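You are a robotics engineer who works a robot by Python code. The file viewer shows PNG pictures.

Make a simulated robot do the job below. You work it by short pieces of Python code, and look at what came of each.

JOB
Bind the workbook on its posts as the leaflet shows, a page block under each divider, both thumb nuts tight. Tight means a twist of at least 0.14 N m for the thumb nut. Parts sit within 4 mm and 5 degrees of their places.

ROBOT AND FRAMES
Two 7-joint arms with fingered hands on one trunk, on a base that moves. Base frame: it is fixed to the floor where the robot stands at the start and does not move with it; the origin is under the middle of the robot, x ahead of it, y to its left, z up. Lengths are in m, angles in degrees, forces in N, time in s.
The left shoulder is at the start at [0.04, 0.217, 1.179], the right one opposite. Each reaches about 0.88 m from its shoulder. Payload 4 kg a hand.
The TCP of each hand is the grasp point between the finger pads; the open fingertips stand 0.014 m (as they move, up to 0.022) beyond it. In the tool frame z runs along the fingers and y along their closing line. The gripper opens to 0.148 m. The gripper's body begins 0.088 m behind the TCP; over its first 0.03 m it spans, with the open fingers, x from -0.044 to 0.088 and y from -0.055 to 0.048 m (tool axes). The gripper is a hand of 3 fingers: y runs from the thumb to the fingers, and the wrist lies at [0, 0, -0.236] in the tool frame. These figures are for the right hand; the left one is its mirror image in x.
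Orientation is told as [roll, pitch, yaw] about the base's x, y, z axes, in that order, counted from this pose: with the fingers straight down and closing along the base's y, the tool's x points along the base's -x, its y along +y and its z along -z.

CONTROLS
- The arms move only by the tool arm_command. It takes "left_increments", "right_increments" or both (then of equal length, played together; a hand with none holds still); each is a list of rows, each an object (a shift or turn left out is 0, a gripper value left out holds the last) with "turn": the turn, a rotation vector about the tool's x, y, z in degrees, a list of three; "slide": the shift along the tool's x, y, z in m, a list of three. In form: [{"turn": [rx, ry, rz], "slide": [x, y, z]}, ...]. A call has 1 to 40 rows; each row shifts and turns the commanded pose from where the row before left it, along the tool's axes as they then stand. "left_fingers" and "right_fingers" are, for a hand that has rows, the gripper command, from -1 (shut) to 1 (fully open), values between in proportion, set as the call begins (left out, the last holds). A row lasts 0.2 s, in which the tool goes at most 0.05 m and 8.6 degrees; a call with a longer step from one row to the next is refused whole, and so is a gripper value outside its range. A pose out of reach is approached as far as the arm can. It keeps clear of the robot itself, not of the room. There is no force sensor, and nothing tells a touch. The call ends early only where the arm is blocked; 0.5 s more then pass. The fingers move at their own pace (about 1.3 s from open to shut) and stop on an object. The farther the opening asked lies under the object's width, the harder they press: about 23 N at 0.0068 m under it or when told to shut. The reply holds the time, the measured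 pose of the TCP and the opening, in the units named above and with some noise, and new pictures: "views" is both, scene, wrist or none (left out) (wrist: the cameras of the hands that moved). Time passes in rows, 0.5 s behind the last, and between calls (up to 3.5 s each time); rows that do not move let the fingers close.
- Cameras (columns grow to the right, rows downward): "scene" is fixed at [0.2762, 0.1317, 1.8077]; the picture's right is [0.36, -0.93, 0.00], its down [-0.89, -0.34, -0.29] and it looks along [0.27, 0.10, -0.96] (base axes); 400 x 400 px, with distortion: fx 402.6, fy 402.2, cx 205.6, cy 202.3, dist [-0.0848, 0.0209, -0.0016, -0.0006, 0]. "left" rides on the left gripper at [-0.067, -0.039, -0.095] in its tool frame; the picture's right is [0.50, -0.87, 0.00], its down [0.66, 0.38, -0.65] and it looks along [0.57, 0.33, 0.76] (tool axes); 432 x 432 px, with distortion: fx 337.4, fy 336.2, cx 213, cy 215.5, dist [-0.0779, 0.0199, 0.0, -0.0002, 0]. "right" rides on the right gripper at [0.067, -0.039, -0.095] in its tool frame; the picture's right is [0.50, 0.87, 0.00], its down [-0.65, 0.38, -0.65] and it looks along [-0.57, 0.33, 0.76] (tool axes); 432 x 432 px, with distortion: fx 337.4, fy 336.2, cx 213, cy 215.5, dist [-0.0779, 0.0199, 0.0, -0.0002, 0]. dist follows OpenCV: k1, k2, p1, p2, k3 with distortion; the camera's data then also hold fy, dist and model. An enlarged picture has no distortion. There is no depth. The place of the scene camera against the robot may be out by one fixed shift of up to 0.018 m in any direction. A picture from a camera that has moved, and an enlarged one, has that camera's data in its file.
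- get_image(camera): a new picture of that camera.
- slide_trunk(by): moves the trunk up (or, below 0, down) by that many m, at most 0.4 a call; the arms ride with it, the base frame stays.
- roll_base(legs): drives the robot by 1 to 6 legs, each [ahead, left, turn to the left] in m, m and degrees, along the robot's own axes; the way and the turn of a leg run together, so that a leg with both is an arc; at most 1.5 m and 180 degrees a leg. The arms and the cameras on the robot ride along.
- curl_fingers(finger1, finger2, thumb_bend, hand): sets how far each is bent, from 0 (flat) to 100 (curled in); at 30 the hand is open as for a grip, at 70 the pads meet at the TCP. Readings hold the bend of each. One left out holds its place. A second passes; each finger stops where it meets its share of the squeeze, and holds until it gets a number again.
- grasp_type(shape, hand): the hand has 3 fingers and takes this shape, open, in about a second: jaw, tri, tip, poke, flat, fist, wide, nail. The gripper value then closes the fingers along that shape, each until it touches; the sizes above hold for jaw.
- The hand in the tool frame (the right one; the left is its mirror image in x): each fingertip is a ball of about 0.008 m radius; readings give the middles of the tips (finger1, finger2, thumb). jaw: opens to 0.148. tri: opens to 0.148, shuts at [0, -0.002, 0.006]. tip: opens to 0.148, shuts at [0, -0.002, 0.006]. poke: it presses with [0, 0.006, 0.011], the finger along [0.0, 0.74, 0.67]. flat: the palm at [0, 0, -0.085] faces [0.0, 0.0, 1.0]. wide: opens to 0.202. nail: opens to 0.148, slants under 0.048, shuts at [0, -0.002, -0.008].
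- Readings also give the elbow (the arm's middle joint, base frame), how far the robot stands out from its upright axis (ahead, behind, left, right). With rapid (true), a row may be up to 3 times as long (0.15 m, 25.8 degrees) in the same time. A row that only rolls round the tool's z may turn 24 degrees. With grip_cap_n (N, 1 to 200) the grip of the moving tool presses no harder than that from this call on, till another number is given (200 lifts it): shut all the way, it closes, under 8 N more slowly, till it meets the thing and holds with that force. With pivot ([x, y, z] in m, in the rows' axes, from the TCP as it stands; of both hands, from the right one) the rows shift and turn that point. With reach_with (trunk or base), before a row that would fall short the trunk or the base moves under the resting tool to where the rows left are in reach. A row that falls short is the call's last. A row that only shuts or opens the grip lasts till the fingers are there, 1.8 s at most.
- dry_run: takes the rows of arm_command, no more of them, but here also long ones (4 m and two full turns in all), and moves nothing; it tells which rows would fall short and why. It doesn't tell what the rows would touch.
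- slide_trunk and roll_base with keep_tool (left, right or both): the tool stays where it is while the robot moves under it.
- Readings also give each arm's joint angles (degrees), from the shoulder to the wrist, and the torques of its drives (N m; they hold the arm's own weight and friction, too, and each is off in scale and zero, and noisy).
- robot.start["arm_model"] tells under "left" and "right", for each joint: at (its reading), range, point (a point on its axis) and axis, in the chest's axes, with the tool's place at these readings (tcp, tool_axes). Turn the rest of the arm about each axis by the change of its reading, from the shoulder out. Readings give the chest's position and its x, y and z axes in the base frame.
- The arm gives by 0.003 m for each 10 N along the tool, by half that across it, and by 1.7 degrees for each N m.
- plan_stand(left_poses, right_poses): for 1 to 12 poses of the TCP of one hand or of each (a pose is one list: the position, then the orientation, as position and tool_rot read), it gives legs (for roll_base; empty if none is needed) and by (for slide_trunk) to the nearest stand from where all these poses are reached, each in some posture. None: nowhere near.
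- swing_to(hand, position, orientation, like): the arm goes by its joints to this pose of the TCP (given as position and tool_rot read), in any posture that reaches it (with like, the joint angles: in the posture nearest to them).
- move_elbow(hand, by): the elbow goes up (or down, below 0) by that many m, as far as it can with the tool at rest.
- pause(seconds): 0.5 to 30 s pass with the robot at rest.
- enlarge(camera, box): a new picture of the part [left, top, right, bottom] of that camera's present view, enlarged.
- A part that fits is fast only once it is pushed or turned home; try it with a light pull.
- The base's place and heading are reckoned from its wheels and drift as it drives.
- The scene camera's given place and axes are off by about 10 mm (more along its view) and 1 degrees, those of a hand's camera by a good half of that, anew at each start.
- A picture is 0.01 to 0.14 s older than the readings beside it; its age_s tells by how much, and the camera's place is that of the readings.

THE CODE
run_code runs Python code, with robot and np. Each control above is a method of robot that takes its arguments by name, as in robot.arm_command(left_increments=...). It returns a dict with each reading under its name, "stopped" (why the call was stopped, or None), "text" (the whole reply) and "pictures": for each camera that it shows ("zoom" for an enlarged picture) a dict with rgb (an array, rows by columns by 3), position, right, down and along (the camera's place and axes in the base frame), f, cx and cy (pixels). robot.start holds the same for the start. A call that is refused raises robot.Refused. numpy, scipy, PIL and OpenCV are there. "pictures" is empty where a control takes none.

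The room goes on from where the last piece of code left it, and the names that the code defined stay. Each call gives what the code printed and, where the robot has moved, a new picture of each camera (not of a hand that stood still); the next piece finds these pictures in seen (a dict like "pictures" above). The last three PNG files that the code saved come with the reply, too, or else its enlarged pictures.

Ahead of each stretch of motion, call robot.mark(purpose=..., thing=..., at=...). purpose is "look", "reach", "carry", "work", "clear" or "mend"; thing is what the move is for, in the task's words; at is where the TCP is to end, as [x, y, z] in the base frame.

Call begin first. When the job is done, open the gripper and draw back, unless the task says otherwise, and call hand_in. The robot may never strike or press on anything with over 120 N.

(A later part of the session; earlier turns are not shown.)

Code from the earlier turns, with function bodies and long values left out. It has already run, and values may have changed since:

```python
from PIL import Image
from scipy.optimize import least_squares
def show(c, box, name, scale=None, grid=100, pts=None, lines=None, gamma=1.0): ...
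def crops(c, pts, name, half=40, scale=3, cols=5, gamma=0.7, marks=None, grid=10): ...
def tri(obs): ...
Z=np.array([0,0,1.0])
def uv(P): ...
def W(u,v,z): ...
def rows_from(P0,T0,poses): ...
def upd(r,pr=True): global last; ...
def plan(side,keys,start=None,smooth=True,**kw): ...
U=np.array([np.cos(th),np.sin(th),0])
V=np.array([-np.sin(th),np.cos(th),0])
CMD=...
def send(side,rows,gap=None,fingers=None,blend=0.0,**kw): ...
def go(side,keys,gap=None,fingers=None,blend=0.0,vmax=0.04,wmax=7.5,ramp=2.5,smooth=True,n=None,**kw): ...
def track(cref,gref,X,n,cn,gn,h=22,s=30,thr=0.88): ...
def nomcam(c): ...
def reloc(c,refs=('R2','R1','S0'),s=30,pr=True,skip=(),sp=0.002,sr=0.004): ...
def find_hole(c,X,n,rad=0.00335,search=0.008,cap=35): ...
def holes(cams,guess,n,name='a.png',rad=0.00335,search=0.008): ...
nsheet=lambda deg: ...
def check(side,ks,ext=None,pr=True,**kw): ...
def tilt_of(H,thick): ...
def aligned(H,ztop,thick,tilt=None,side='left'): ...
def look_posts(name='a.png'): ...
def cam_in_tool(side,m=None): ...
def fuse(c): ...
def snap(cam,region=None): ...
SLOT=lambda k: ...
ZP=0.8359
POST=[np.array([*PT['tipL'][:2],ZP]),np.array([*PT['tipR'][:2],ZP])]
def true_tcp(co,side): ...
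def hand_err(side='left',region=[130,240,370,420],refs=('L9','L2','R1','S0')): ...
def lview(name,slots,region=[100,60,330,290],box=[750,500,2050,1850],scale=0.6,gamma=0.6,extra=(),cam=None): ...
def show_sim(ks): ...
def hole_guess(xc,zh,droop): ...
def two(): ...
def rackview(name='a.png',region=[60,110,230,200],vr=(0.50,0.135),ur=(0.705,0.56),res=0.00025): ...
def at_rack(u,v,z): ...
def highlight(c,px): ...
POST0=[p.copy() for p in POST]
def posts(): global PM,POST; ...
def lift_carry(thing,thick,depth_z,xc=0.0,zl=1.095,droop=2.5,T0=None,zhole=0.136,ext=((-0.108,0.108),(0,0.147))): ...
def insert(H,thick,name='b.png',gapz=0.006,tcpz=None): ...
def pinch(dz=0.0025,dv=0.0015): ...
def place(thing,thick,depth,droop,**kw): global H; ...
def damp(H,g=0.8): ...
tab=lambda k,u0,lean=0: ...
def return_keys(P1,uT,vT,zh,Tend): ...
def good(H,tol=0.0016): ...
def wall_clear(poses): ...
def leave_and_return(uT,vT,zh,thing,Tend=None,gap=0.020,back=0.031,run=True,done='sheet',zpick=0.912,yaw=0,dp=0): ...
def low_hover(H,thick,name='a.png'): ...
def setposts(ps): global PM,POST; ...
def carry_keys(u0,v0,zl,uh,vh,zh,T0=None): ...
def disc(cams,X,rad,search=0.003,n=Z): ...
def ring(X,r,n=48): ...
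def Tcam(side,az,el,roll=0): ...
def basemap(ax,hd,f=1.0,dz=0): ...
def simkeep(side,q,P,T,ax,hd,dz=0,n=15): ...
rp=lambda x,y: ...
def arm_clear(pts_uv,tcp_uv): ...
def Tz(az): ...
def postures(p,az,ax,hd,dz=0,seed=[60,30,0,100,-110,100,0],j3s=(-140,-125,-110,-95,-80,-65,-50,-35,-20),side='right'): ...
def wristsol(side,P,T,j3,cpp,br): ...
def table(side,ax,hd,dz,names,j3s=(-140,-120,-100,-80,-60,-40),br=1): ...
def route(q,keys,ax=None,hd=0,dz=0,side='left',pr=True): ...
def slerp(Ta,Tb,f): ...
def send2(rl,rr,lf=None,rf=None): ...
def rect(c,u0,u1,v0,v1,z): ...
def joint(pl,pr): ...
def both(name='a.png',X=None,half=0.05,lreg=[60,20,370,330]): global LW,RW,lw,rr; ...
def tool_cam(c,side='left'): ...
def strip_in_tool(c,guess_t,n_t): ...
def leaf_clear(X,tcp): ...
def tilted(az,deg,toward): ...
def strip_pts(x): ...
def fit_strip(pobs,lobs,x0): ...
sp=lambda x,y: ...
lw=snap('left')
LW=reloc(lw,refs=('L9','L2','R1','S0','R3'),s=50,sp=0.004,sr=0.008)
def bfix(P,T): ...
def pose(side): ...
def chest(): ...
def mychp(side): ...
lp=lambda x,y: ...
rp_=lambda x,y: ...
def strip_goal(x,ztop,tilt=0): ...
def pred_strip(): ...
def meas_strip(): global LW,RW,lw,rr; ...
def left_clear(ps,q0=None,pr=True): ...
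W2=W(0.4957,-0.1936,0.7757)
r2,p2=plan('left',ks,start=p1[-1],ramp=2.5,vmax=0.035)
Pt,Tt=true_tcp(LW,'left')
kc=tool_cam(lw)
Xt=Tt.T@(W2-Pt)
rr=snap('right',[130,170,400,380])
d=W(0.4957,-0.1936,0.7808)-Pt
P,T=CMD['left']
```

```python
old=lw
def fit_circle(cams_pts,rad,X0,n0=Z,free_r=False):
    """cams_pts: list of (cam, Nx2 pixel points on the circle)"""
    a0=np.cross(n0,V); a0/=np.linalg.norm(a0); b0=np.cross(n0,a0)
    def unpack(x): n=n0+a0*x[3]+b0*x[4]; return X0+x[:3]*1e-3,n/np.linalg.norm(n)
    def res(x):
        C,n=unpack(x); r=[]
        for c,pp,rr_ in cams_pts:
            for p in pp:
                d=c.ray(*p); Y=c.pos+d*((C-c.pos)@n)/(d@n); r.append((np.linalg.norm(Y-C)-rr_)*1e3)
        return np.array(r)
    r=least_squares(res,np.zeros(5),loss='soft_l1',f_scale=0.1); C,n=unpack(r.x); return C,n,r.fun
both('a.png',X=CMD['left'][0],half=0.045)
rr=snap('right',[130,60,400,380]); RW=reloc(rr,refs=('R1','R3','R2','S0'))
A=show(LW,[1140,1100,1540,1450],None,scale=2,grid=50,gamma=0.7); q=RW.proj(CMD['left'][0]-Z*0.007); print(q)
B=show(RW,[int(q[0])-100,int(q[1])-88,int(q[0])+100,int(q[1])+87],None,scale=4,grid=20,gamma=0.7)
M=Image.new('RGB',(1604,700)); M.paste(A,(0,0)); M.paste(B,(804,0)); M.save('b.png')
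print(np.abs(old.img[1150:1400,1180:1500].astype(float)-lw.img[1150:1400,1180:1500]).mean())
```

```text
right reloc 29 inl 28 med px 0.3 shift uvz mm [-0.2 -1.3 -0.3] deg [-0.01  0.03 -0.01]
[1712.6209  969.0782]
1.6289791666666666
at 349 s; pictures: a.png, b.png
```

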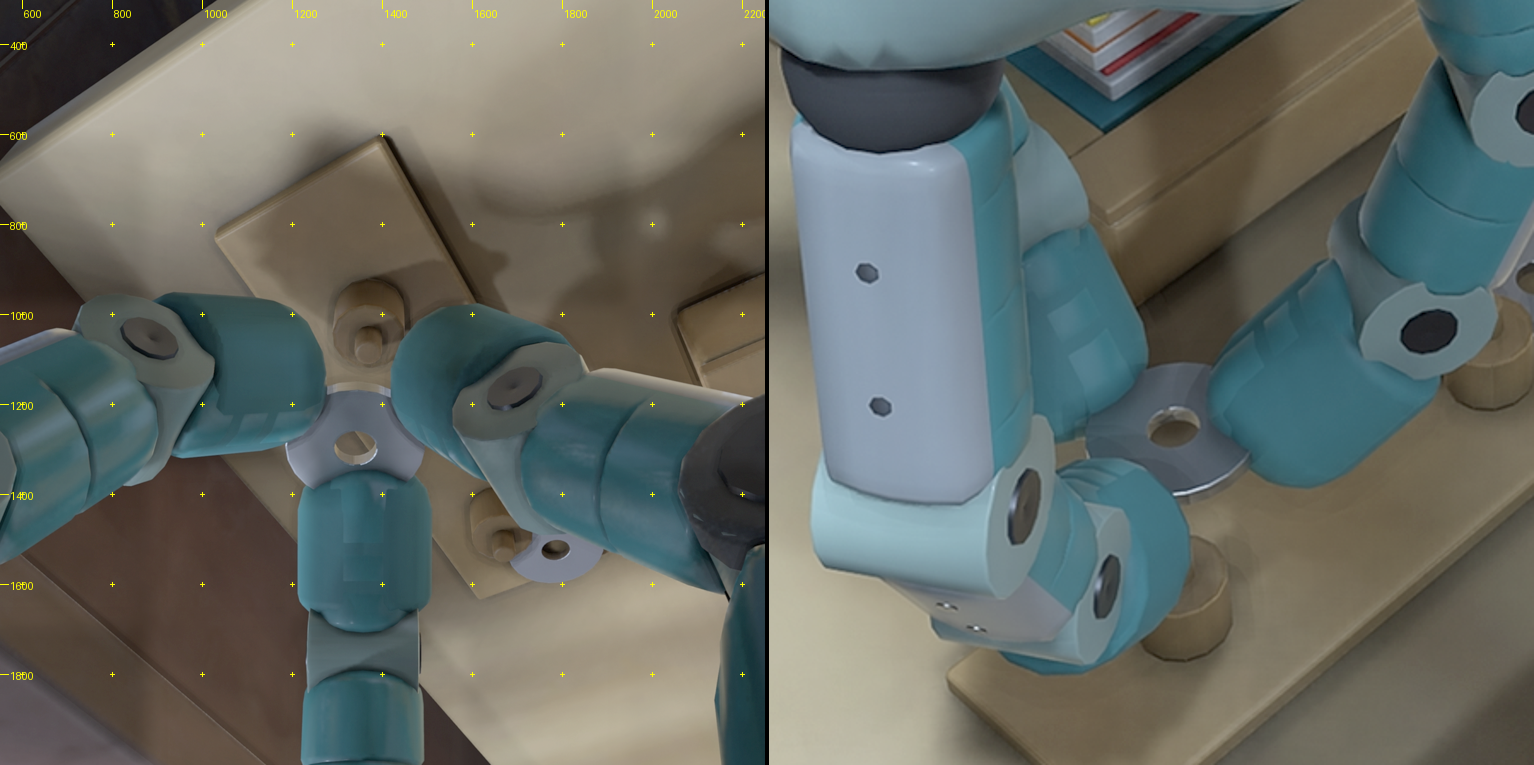

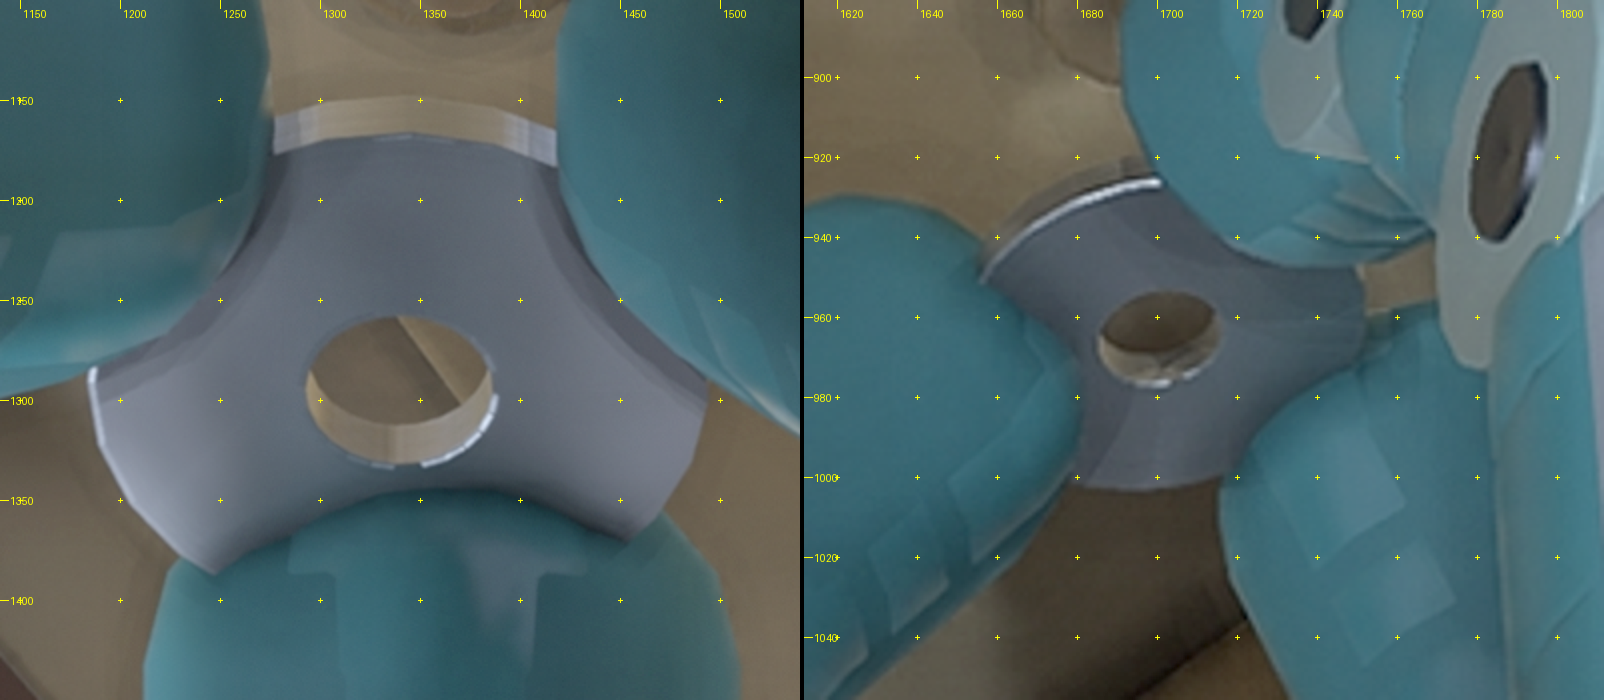

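```python
X,res=tri([(LW,(1340,1295.5)),(RW,(1700.5,965.5))]); Pt,Tt=true_tcp(LW,'left'); print(uv(X),res,'rel tcp',uv(X-Pt))
WT=Tt.T@(X-Pt); print('in tool',WT)
lp=lambda x,y:(1140+x/2,1100+y/2); rp_=lambda x,y:(1612+(x-804)/4,881+y/4)
C,n,f_=fit_circle([(LW,[lp(*p) for p in ((276,154),(407,132),(555,165),(88,375),(100,450),(132,505),(210,573),(707,385),(693,460),(635,537))],0.010),(LW,[lp(*p) for p in ((306,385),(400,316),(494,395),(400,466))],0.00305),(RW,[rp_(*p) for p in ((985,272),(1060,215),(1155,180),(1363,280),(1362,345),(1220,473),(1140,490),(1075,484))],0.010)],0.01,X)
print(uv(C),'tilt',np.degrees(uv(n)[:2]),f_.round(2))
P,T=CMD['left']; T3=Tz(-34)
def hover_for(post,Tg,zc,Xt): return np.array([post[0],post[1],zc])-Tg@Xt
G=hover_for(POST[0],T3,ZP+0.006,WT)
ks=[(W(0.503,-0.188,0.845),slerp(T,T3,0.1)),(W(0.55,-0.135,0.868),slerp(T,T3,0.4)),(W(0.65,-0.012,0.866),slerp(T,T3,0.95)),(G,T3)]
rows,ps=plan('left',ks,start=CMD['left'],vmax=0.035,ramp=3)
t=robot.dry_run(left_increments=rows)['text'].split('\n')[0]; print(len(rows),t); left_clear(ps); print(np.array([uv(p) for p,_ in ps]).round(3))
if 'every row' in t:
    send('left',rows)
    both('a.png',X=POST[0],half=0.045)
```

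```text
[ 0.498  -0.1944  0.7992] [np.float64(5.956582521169319e-05), np.float64(5.956582521178677e-05)] rel tcp [ 0.0016 -0.0032 -0.0054]
in tool [0.0016 0.0032 0.0055]
[ 0.498  -0.1944  0.7992] tilt [0.6749 2.9284] [-0.02  0.01  0.01  0.07  0.09  0.02 -0.05  0.06  0.19  0.11 -0.02 -0.07  0.06  0.08  0.05 -0.08  0.29  0.18  0.11 -0.11 -0.01 -0.07]
13 every row is in reach
  leaf 0.086 cam-leaf 0.179 lamp 0.078 right hand 0.038 wall 0.193 j4 119.0 132.0 end q [ 38.  78. -77. 119.  81. -75.  76.]
[[ 0.497 -0.192  0.811]
 [ 0.499 -0.191  0.827]
 [ 0.505 -0.186  0.849]
 [ 0.522 -0.167  0.861]
 [ 0.543 -0.144  0.867]
 [ 0.563 -0.119  0.868]
 [ 0.584 -0.095  0.868]
 [ 0.604 -0.07   0.868]
 [ 0.624 -0.045  0.867]
 [ 0.643 -0.02   0.866]
 [ 0.659 -0.     0.86 ]
 [ 0.666  0.01   0.851]
 [ 0.669  0.013  0.847]]
t 353.1 n 13 left uvz [0.6696 0.0133 0.8465] err mm [ 0.6  0.2 -0.9] deg [ 0.17 -0.11 -0.1 ] gap 0.0 trunk 0.036
   q [37.2, 77.8, -75.3, 119.7, 81.3, -75.6, 76.9] elb [0.631 0.261 1.216] tq [7.29, 10.22, 4.74, 2.7, 0.07, 0.03, 0.07]
   tips [[-0.0078, 0.0055, 0.0068], [0.0084, 0.0059, 0.0067], [-0.0006, -0.007, 0.0068]] [69.0, 69.0, 70.0]
at 353 s; pictures: scene, left, a.png
```

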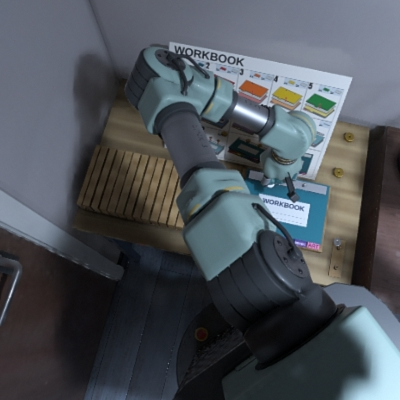

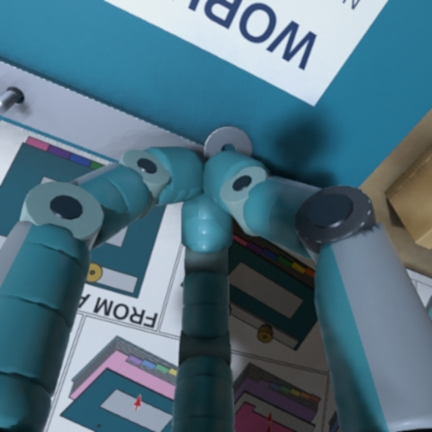

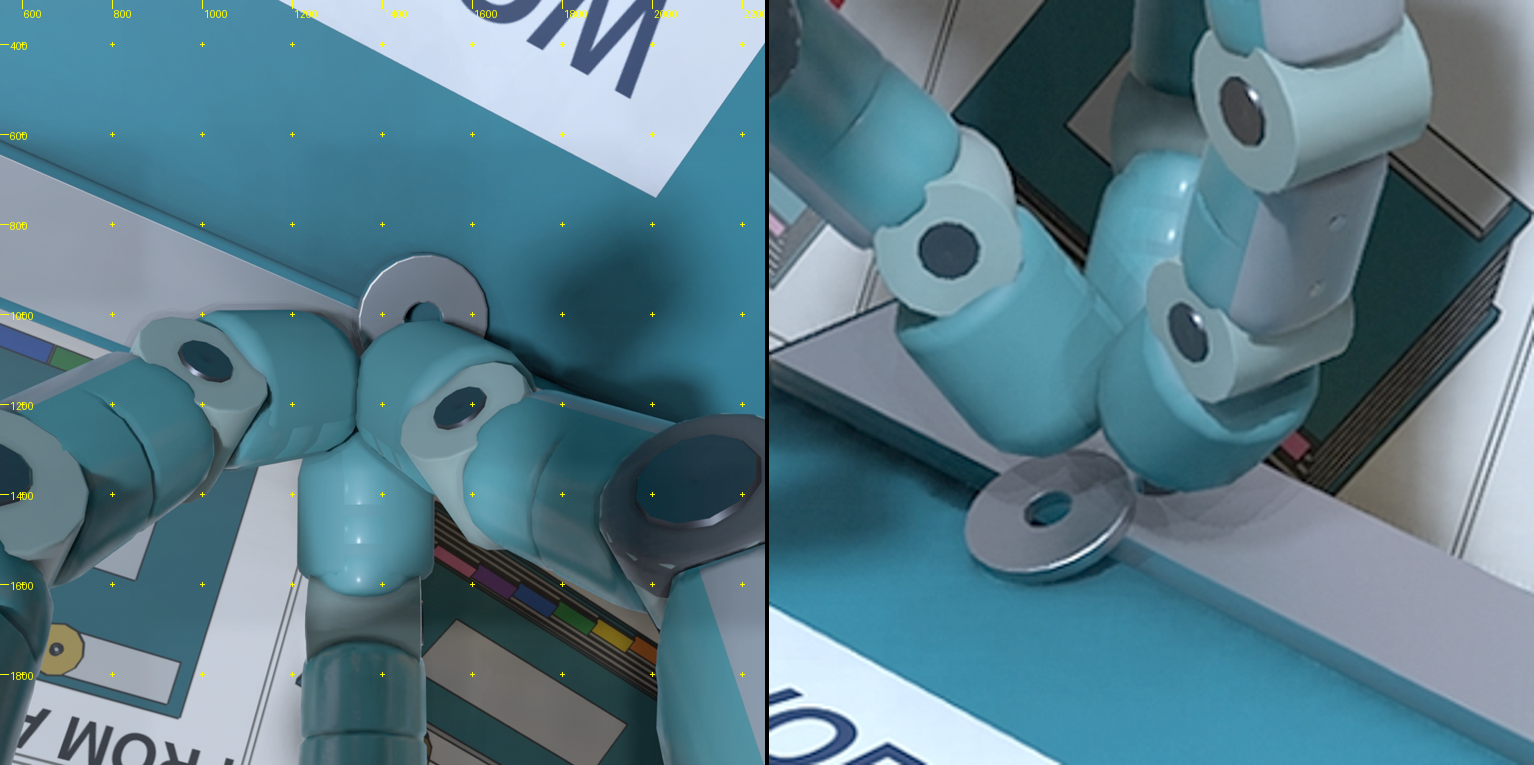

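```python
lw=snap('left'); LW=reloc(lw,refs=('L9','L2','R1','S0','R3'),s=40)
rr=snap('right',[130,170,400,380]); RW=reloc(rr,refs=('R1','R3','R2','S0'))
q=RW.proj(W(0.657,0.018,0.825)); print(q)
A=show(LW,[1290,800,1690,1150],None,scale=2,grid=50,gamma=0.7)
B=show(RW,[1680,1640,1840,1780],None,scale=5,grid=20,gamma=0.7)
M=Image.new('RGB',(1604,700)); M.paste(A,(0,0)); M.paste(B,(804,0)); M.save('b.png')
kc=tool_cam(lw); d=kc.ray(1340,1295.5); print('earlier washer in tool',kc.pos+d*(0.0055-kc.pos[2])/d[2])
```

```text
left reloc 27 inl 26 med px 0.57 shift uvz mm [-0.6 -0.6  0.5] deg [-0.01  0.06 -0.02]
right reloc 28 inl 28 med px 0.18 shift uvz mm [-0.6 -0.8 -0.4] deg [ 0.   -0.   -0.14]
[1768.1058 1723.1771]
earlier washer in tool [0.0017 0.0032 0.0055]
at 353 s; pictures: b.png
```

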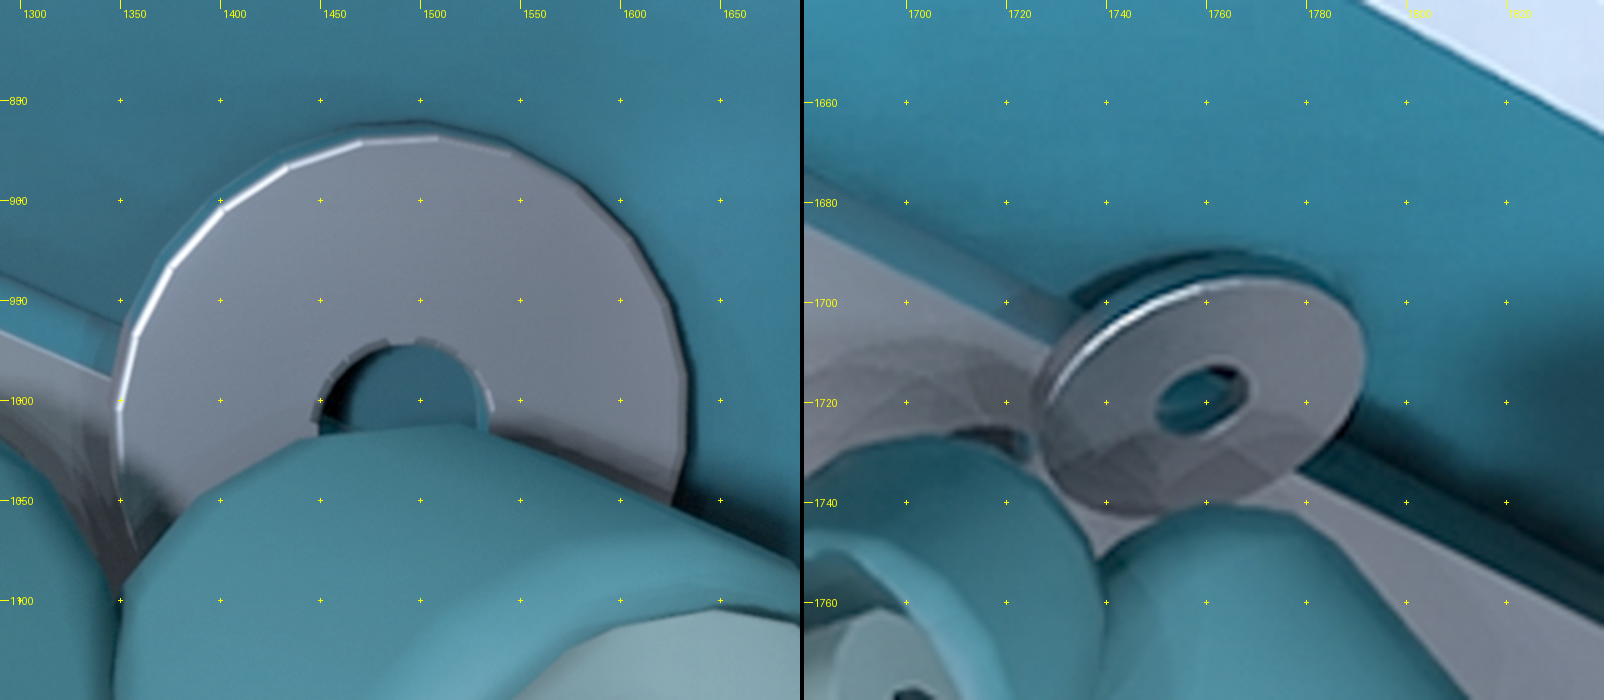

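```python
lp=lambda x,y:(1290+x/2,800+y/2); rp_=lambda x,y:(1680+(x-804)/5,1640+y/5)
X,res=tri([(LW,lp(405,420)),(RW,rp_(1201,400))]); print(uv(X),res)
C,n,f_=fit_circle([(LW,[lp(*p) for p in ((116,410),(132,335),(170,266),(222,207),(287,165),(362,141),(440,137),(512,152),(580,186),(634,238),(671,303),(687,376),(685,455))],0.010),(RW,[rp_(*p) for p in ((1045,440),(1085,348),(1140,307),(1200,284),(1260,277),(1330,295),(1366,355),(1340,432),(1290,475),(1210,508),(1135,516),(1070,495))],0.010)],0.01,X)
print(uv(C),'tilt',np.degrees(uv(n)[:2]),f_.round(2)); WD=C; WN=n
d=uv(POST[0]-C); print('post from washer',d,np.degrees(np.arctan2(d[1],d[0])))
for p in ((1358,1265),(1345,1255)):
    d=kc.ray(*p); print([ (kc.pos+d*(z-kc.pos[2])/d[2]).round(4) for z in (0.004,0.006)])
print(kc.proj(np.array([0,0,0.006])))
```

```text
[0.6586 0.0164 0.8238] [np.float64(0.0001454449850987221), np.float64(0.00014544498509867947)]
[0.659  0.0168 0.8235] tilt [-17.4959  -1.1302] [ 0.06  0.07 -0.01  0.01 -0.03 -0.07 -0.09 -0.07 -0.01 -0.01 -0.03 -0.12 -0.13 -0.46 -0.19 -0.01  0.05  0.07  0.07 -0.05  0.21  0.14 -0.09 -0.06 -0.06]
post from washer [ 0.0136 -0.0041  0.0124] -16.749756737424498
[array([-0.0008,  0.0003,  0.004 ]), array([0.0005, 0.0011, 0.006 ])]
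[array([-0.0019,  0.0006,  0.004 ]), array([-0.0006,  0.0014,  0.006 ])]
[1368.9151 1253.0425]
at 353 s; pictures: none, as the robot has not moved
```

```python
k=1
for nm,pl,pr in [('label corner',(550+656/0.45,300+197/0.45),None)]:
    print(nm,[uv(LW.onz(*pl,z)).round(4) for z in (0.819,0.821)])
q=RW.proj(LW.onz(550+656/0.45,300+197/0.45,0.82)); crops(RW,[q],'c.png',half=30,scale=8)
TN=Tz(-17)
robot.mark(purpose='mend',thing='washer',at=W(0.6588,0.0166,0.826).tolist())
P,T=CMD['left']
r=go('left',[(P+Z*0.008-U*0.001,slerp(T,TN,0.2)),(W(0.6583,0.0166,0.862),TN)],vmax=0.012,ramp=1)
r=robot.grasp_type(shape='nail',hand='left'); upd(r,False); print(r['text'][:900])
both('a.png',X=WD,half=0.1)
```

```text
label corner [array([0.6286, 0.0385, 0.819 ]), array([0.6281, 0.0376, 0.821 ])]
t 354.4 n 4 left uvz [0.6577 0.0165 0.8622] err mm [-0.6 -0.1  0.2] deg [-0.07  0.12 -0.1 ] gap 0.0 trunk 0.036
   q [37.1, 79.8, -74.6, 123.6, 82.0, -77.0, 96.0] elb [0.628 0.268 1.231] tq [6.28, 10.36, 4.6, 2.1, 0.03, 0.08, 0.02]
   tips [[-0.0054, 0.0054, 0.0055], [0.0063, 0.0051, 0.0063], [0.0001, -0.0051, 0.006]] [70.0, 70.0, 70.0]
t: 355.3
left_position: [0.6472, 0.0992, 0.8621]
left_tool_rot: [-0.1, -0.1, -99.5]
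left_finger_gap: 0.139
left_shape: nail
left_bend: [33.0, 32.0, 32.0]
left_fingertips: [[-0.0662, 0.0385, 0.0089], [0.0676, 0.0388, 0.0068], [-0.0008, -0.0791, 0.008]]
left_joint angles: [37.1, 79.8, -74.6, 123.6, 82.1, -77.0, 95.9]
left_joint torques: [6.83, 9.98, 4.47, 2.28, -0.03, 0.05, -0.01]
left_elbow: [0.5915, 0.3415, 1.2306]
right_position: [0.4552, -0.2922, 1.0231]
right_tool_rot: [5.7, -9.6, 19.7]
right_finger_gap: 0.148
right_shape: jaw
right_bend: [30.0, 30.0, 30.0]
right_fingertips: [[0.0705, 0.0411, 0.0064], [-0.0713, 0.0413, 0.0063], [0.0, -0.0822, 0.0064]]
right_joint angles: [87.1, 26.2, -96.2, 129.7, -127.1, 90.0, 113.2]
right_joint torques: [16.77, -0.82, 5.8, 1.5, -0.26, -0.31, -0.08]
right_elbow: [0.2973, -0.5725, 1.2768]
trunk travel left (down, up): [-0.47, 0.036]
robot x, y, headin
at 355 s; pictures: scene, left, c.png, a.png
```

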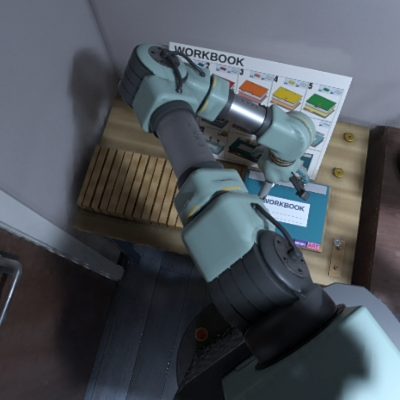

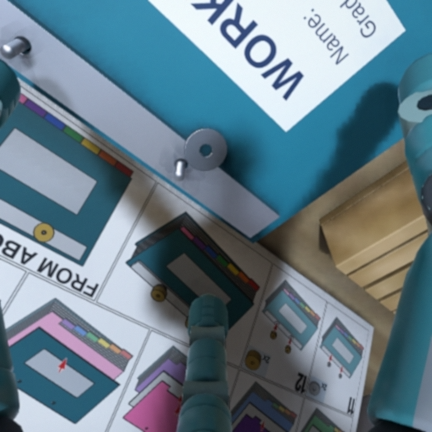

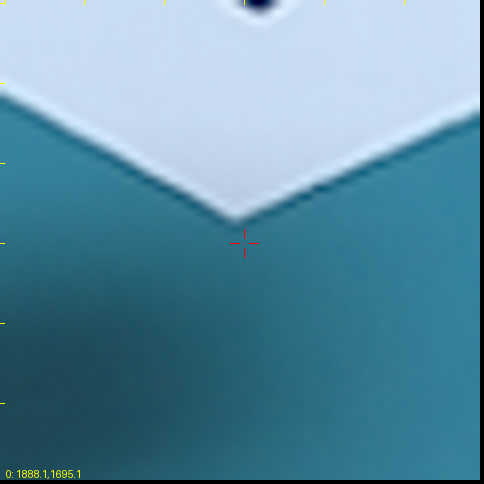

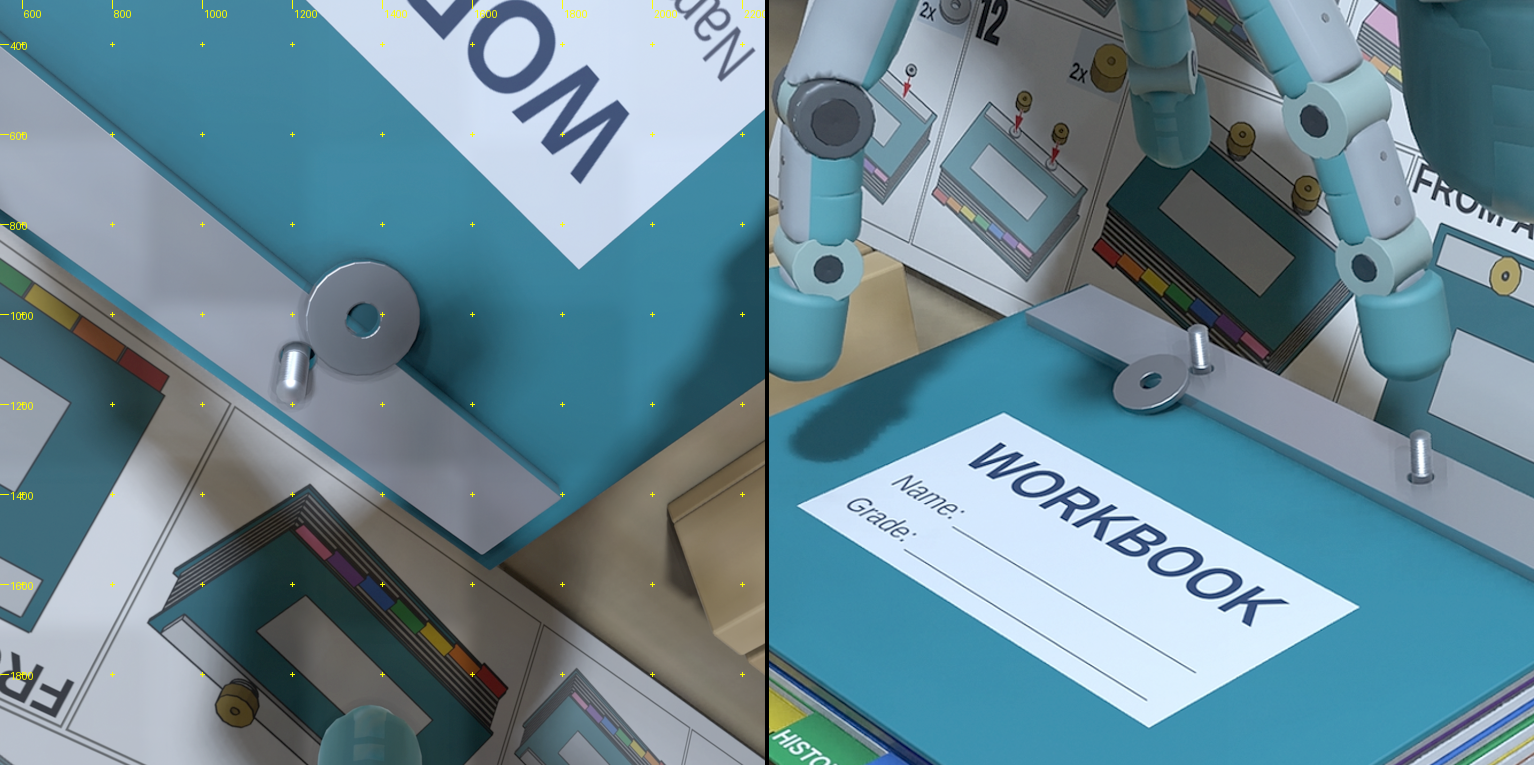

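```python
lw=snap('left'); LW=reloc(lw,refs=('L9','L2','R1','S0','R3'),s=40)
rr=snap('right',[130,170,400,380]); RW=reloc(rr,refs=('R1','R3','R2','S0'))
A=show(LW,[1050,850,1900,1650],None,scale=1,grid=100,gamma=0.7,pts=[LW.proj(POST[0])]); B=show(RW,[1480,1560,1920,1860],None,scale=2,grid=50,gamma=0.7,pts=[RW.proj(p) for p in POST])
M=Image.new('RGB',(1740,800)); M.paste(A,(0,0)); M.paste(B,(854,0)); M.save('b.png'); LWa,RWa=LW,RW
r=go('left',[(W(0.6585,0.0166,0.848),TN)],vmax=0.004,ramp=1,n=6,gap=0.030,grip_cap_n=5)
both('a.png',X=CMD['left'][0]-Z*0.005,half=0.05)
```

```text
left reloc 47 inl 47 med px 0.4 shift uvz mm [-0.3 -0.  -0.1] deg [ 0.12 -0.05  0.  ]
right reloc 32 inl 30 med px 0.28 shift uvz mm [-0.4 -1.  -0.1] deg [ 0.02  0.06 -0.12]
t 357.3 n 6 left uvz [0.6578 0.015  0.8467] err mm [-0.7 -1.6 -1.3] deg [-0.07  0.12 -0.1 ] gap 0.0465 trunk 0.036
   q [35.8, 78.3, -75.1, 121.8, 80.0, -75.5, 95.6] elb [0.629 0.262 1.22 ] tq [6.85, 9.81, 4.22, 2.39, 0.03, 0.02, 0.0]
   tips [[-0.022, 0.0137, -0.0077], [0.021, 0.0126, -0.0079], [0.0002, -0.0332, -0.0051]] [65.0, 66.0, 44.0]
at 358 s; pictures: scene, left, b.png, a.png
```

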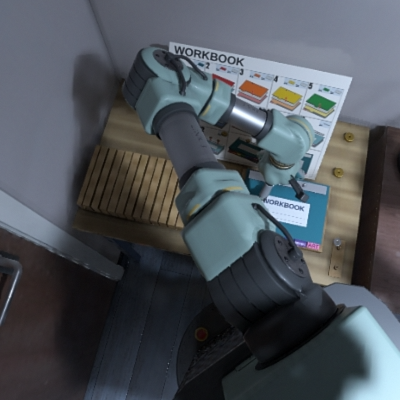

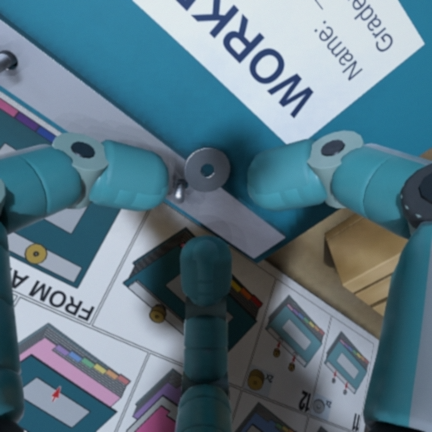

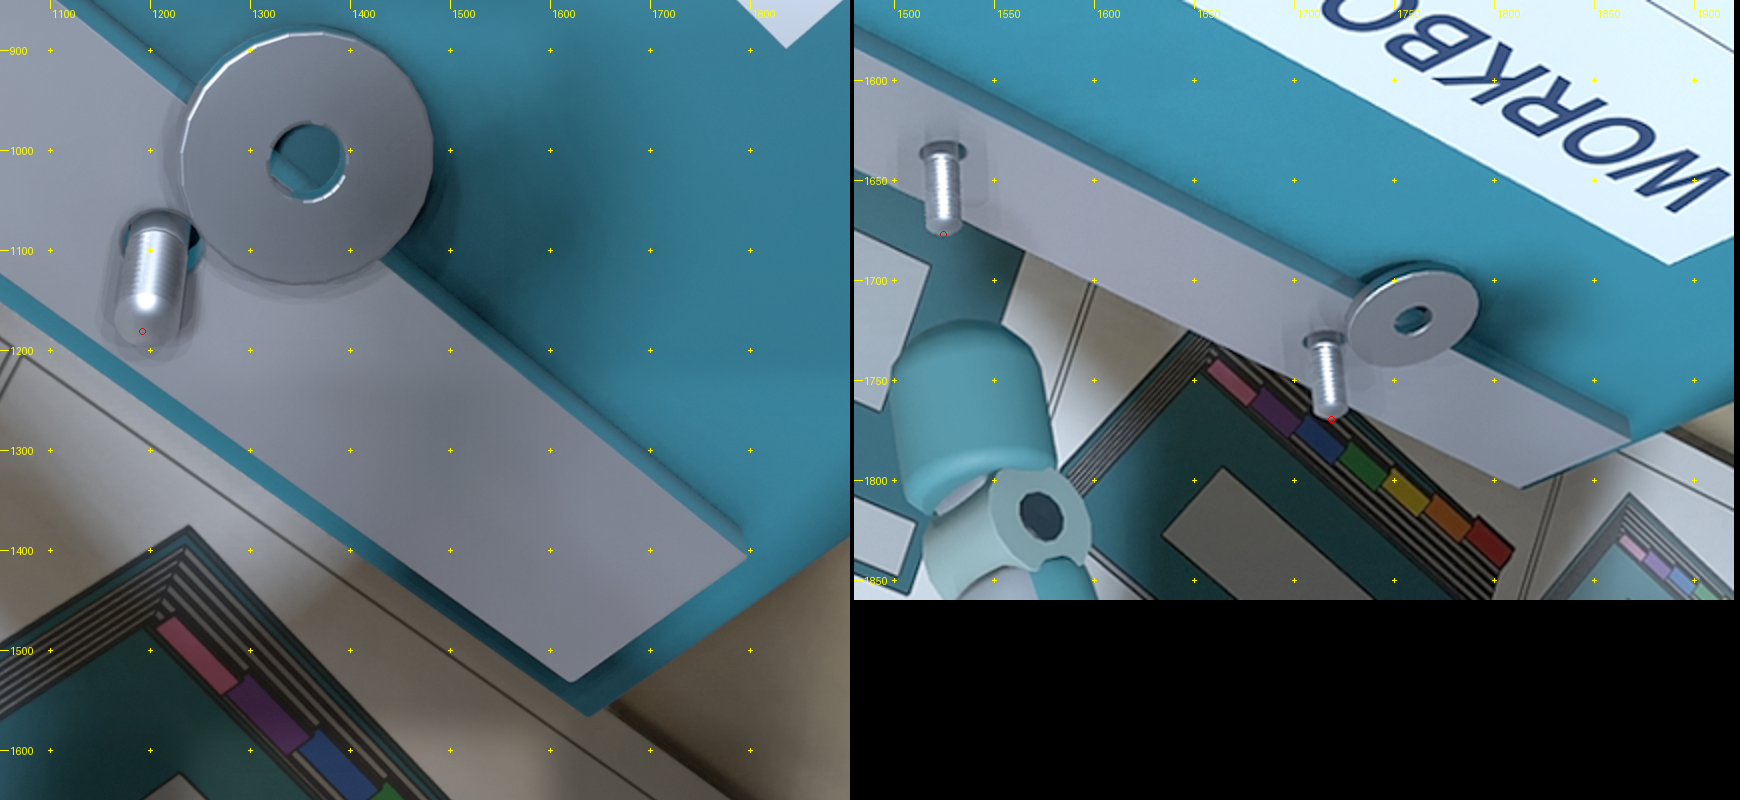

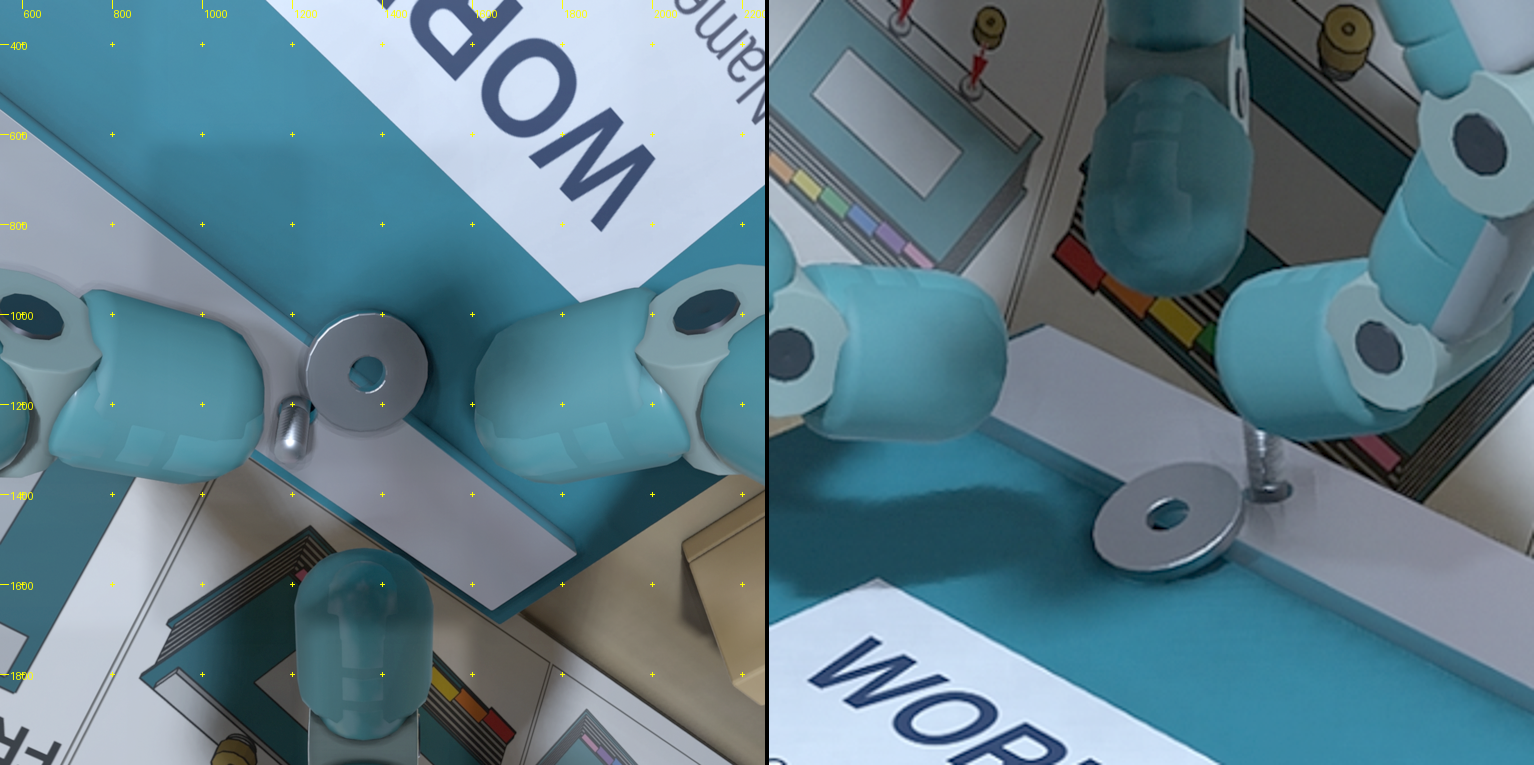

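```python
r=robot.get_image(camera='left'); print([k_ for k_ in r.keys()]); print(r['text'][:700])
for nm,pl,pr in [('strip nL',(1050+747,850+556),(1480+(1632-854)/2,1560+440/2)),('strip fL',(1050+571,850+681),(1480+(1523-854)/2,1560+488/2)),('label',(1050+786,850+48),(1480+(1668-854)/2,1560+264/2)),('washer',(1050+308,850+161),(1480+(1413-854)/2,1560+320/2)),('strip hole',(1050+160,850+241),(1480+(1326-854)/2,1560+341/2)),('dome centre',(1050+146,850+316),(1480+(1330-854)/2,1560+402/2))]:
    X,res=tri([(LWa,pl),(RWa,pr)]); print(nm,uv(X).round(4),np.round(np.array(res)*1e3,2))
r=robot.dry_run(left_increments=[{}]); print(r['text'])
```

```text
['stopped', 'text', 'taken', 'pictures']
taken
strip nL [0.6618 0.073  0.8229] [0.08 0.08]
strip fL [0.6829 0.0726 0.8235] [0.3 0.3]
label [0.6286 0.0384 0.8189] [0.02 0.02]
washer [0.6586 0.0164 0.824 ] [0.01 0.01]
strip hole [0.6722 0.0129 0.8234] [0.11 0.11]
dome centre [0.6729 0.0131 0.833 ] [0.15 0.15]
every row is in reach
left fingertips at the last pose, as now bent (base frame): [[0.655, 0.077, 0.856], [0.663, 0.116, 0.856], [0.623, 0.102, 0.856]]
at 358 s; pictures: scene
```

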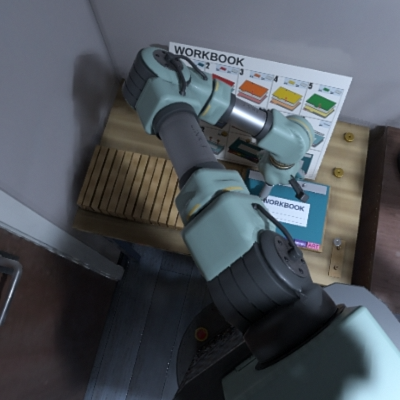

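```python
lw=snap('left'); LW=reloc(lw,refs=('L9','L2','R1','S0','R3'),s=40)
rr=snap('right',[130,170,400,380]); RW=reloc(rr,refs=('R1','R3','R2','S0'))
Pt,Tt=true_tcp(LW,'left'); print('tcp',uv(Pt),uv(CMD['left'][0]))
A=show(LW,[300,800,2500,1900],None,scale=0.7,grid=100,gamma=0.7); B=show(RW,[1560,1680,2000,2000],None,scale=2.4,grid=50,gamma=0.7)
A.save('a.png'); B.save('b.png')
```

```text
left reloc 32 inl 32 med px 0.41 shift uvz mm [-1.2 -0.1  0.5] deg [ 0.12 -0.03  0.02]
right reloc 36 inl 35 med px 0.25 shift uvz mm [-0.4 -1.  -0.3] deg [ 0.02  0.02 -0.12]
tcp [0.6567 0.0152 0.8477] [0.6585 0.0166 0.848 ]
at 358 s; pictures: a.png, b.png
```

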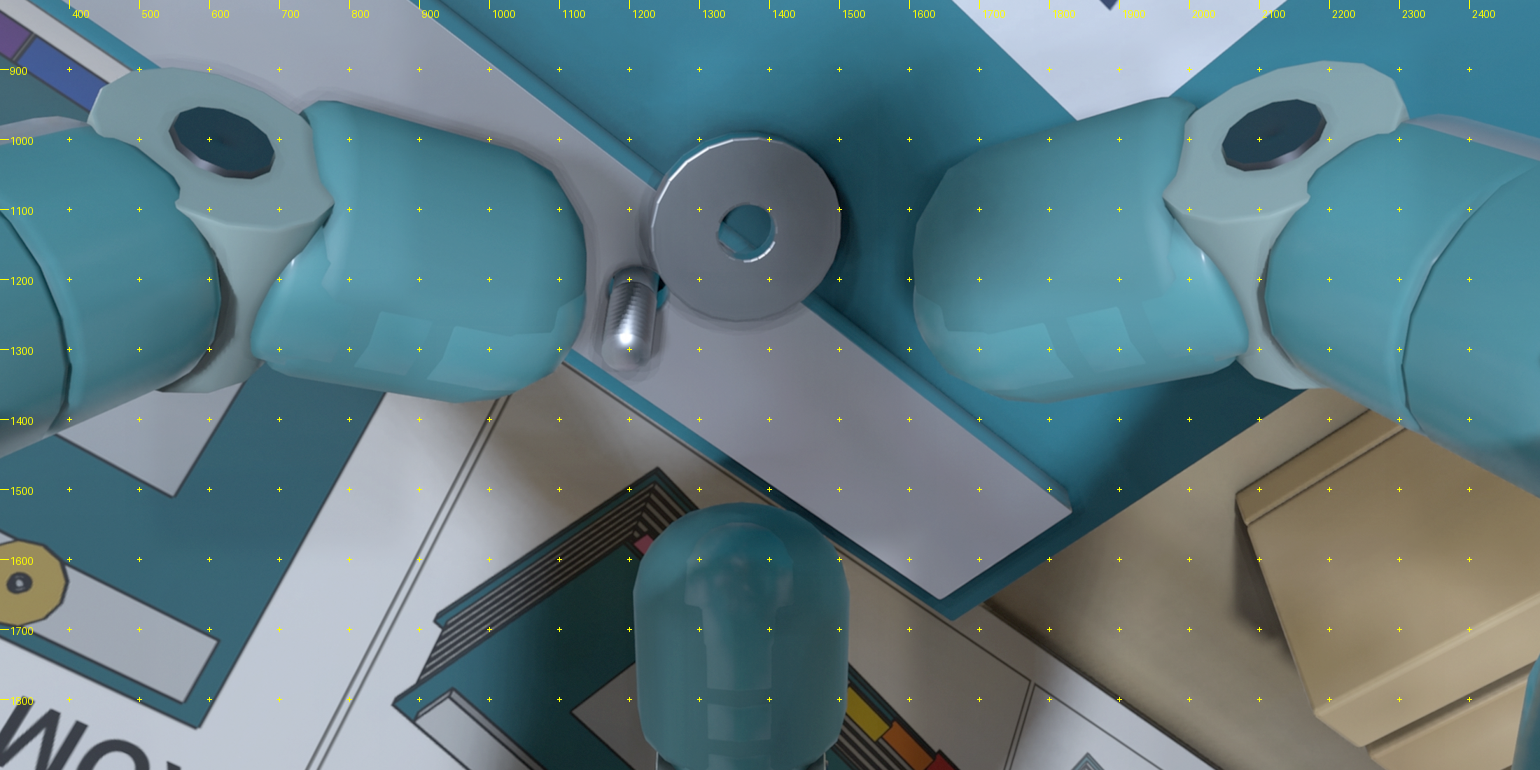

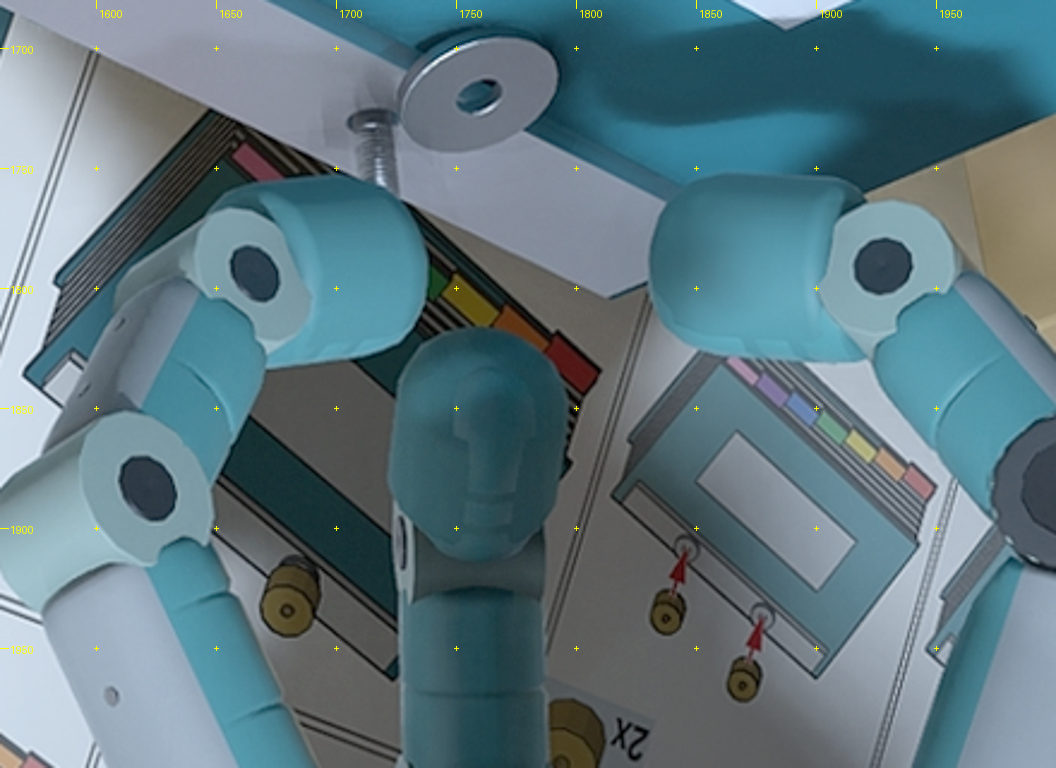

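```python
lp=lambda x,y:(300+x/0.7,800+y/0.7); rp_=lambda x,y:(1560+x/2.4,1680+y/2.4)
for nm,pl,pr,dr_ in [('finger1',lp(224,138),rp_(255,273),np.array([-0.866,0.5,0])),('thumb',lp(1273,130),rp_(883,266),np.array([0,-1.,0]))]:
    X,res=tri([(LW,pl),(RW,pr)]); x=Tt.T@(X-Pt); print(nm,'tool',x.round(4),'rho',round(x@dr_,4),np.round(np.array(res)*1e3,2))
tips=[W(0,0,0)]*3
L=[];L2=[]
for a in (150,30,-90):
    c_=Pt+Tt@np.array([0.0235*np.cos(np.radians(a)),0.0235*np.sin(np.radians(a)),-0.008])
    for c,LL in ((LW,L),(RW,L2)):
        d=(c_-c.pos)/np.linalg.norm(c_-c.pos); e1=np.cross(d,Z); e1/=np.linalg.norm(e1); e2=np.cross(d,e1)
        LL.append([tuple(c.proj(c_+0.008*(np.cos(t)*e1+np.sin(t)*e2))) for t in np.linspace(0,2*np.pi,40)])
show(LW,[300,800,2500,1900],'a.png',scale=0.7,grid=100,gamma=0.7,lines=L); show(RW,[1560,1680,2000,2000],'b.png',scale=2.4,grid=50,gamma=0.7,lines=L2)
```

```text
finger1 tool [-0.0434  0.0143 -0.0157] rho 0.0447 [0.09 0.09]
thumb tool [-0.0097 -0.0462 -0.0155] rho 0.0462 [0.08 0.08]
at 358 s; pictures: a.png, b.png
```

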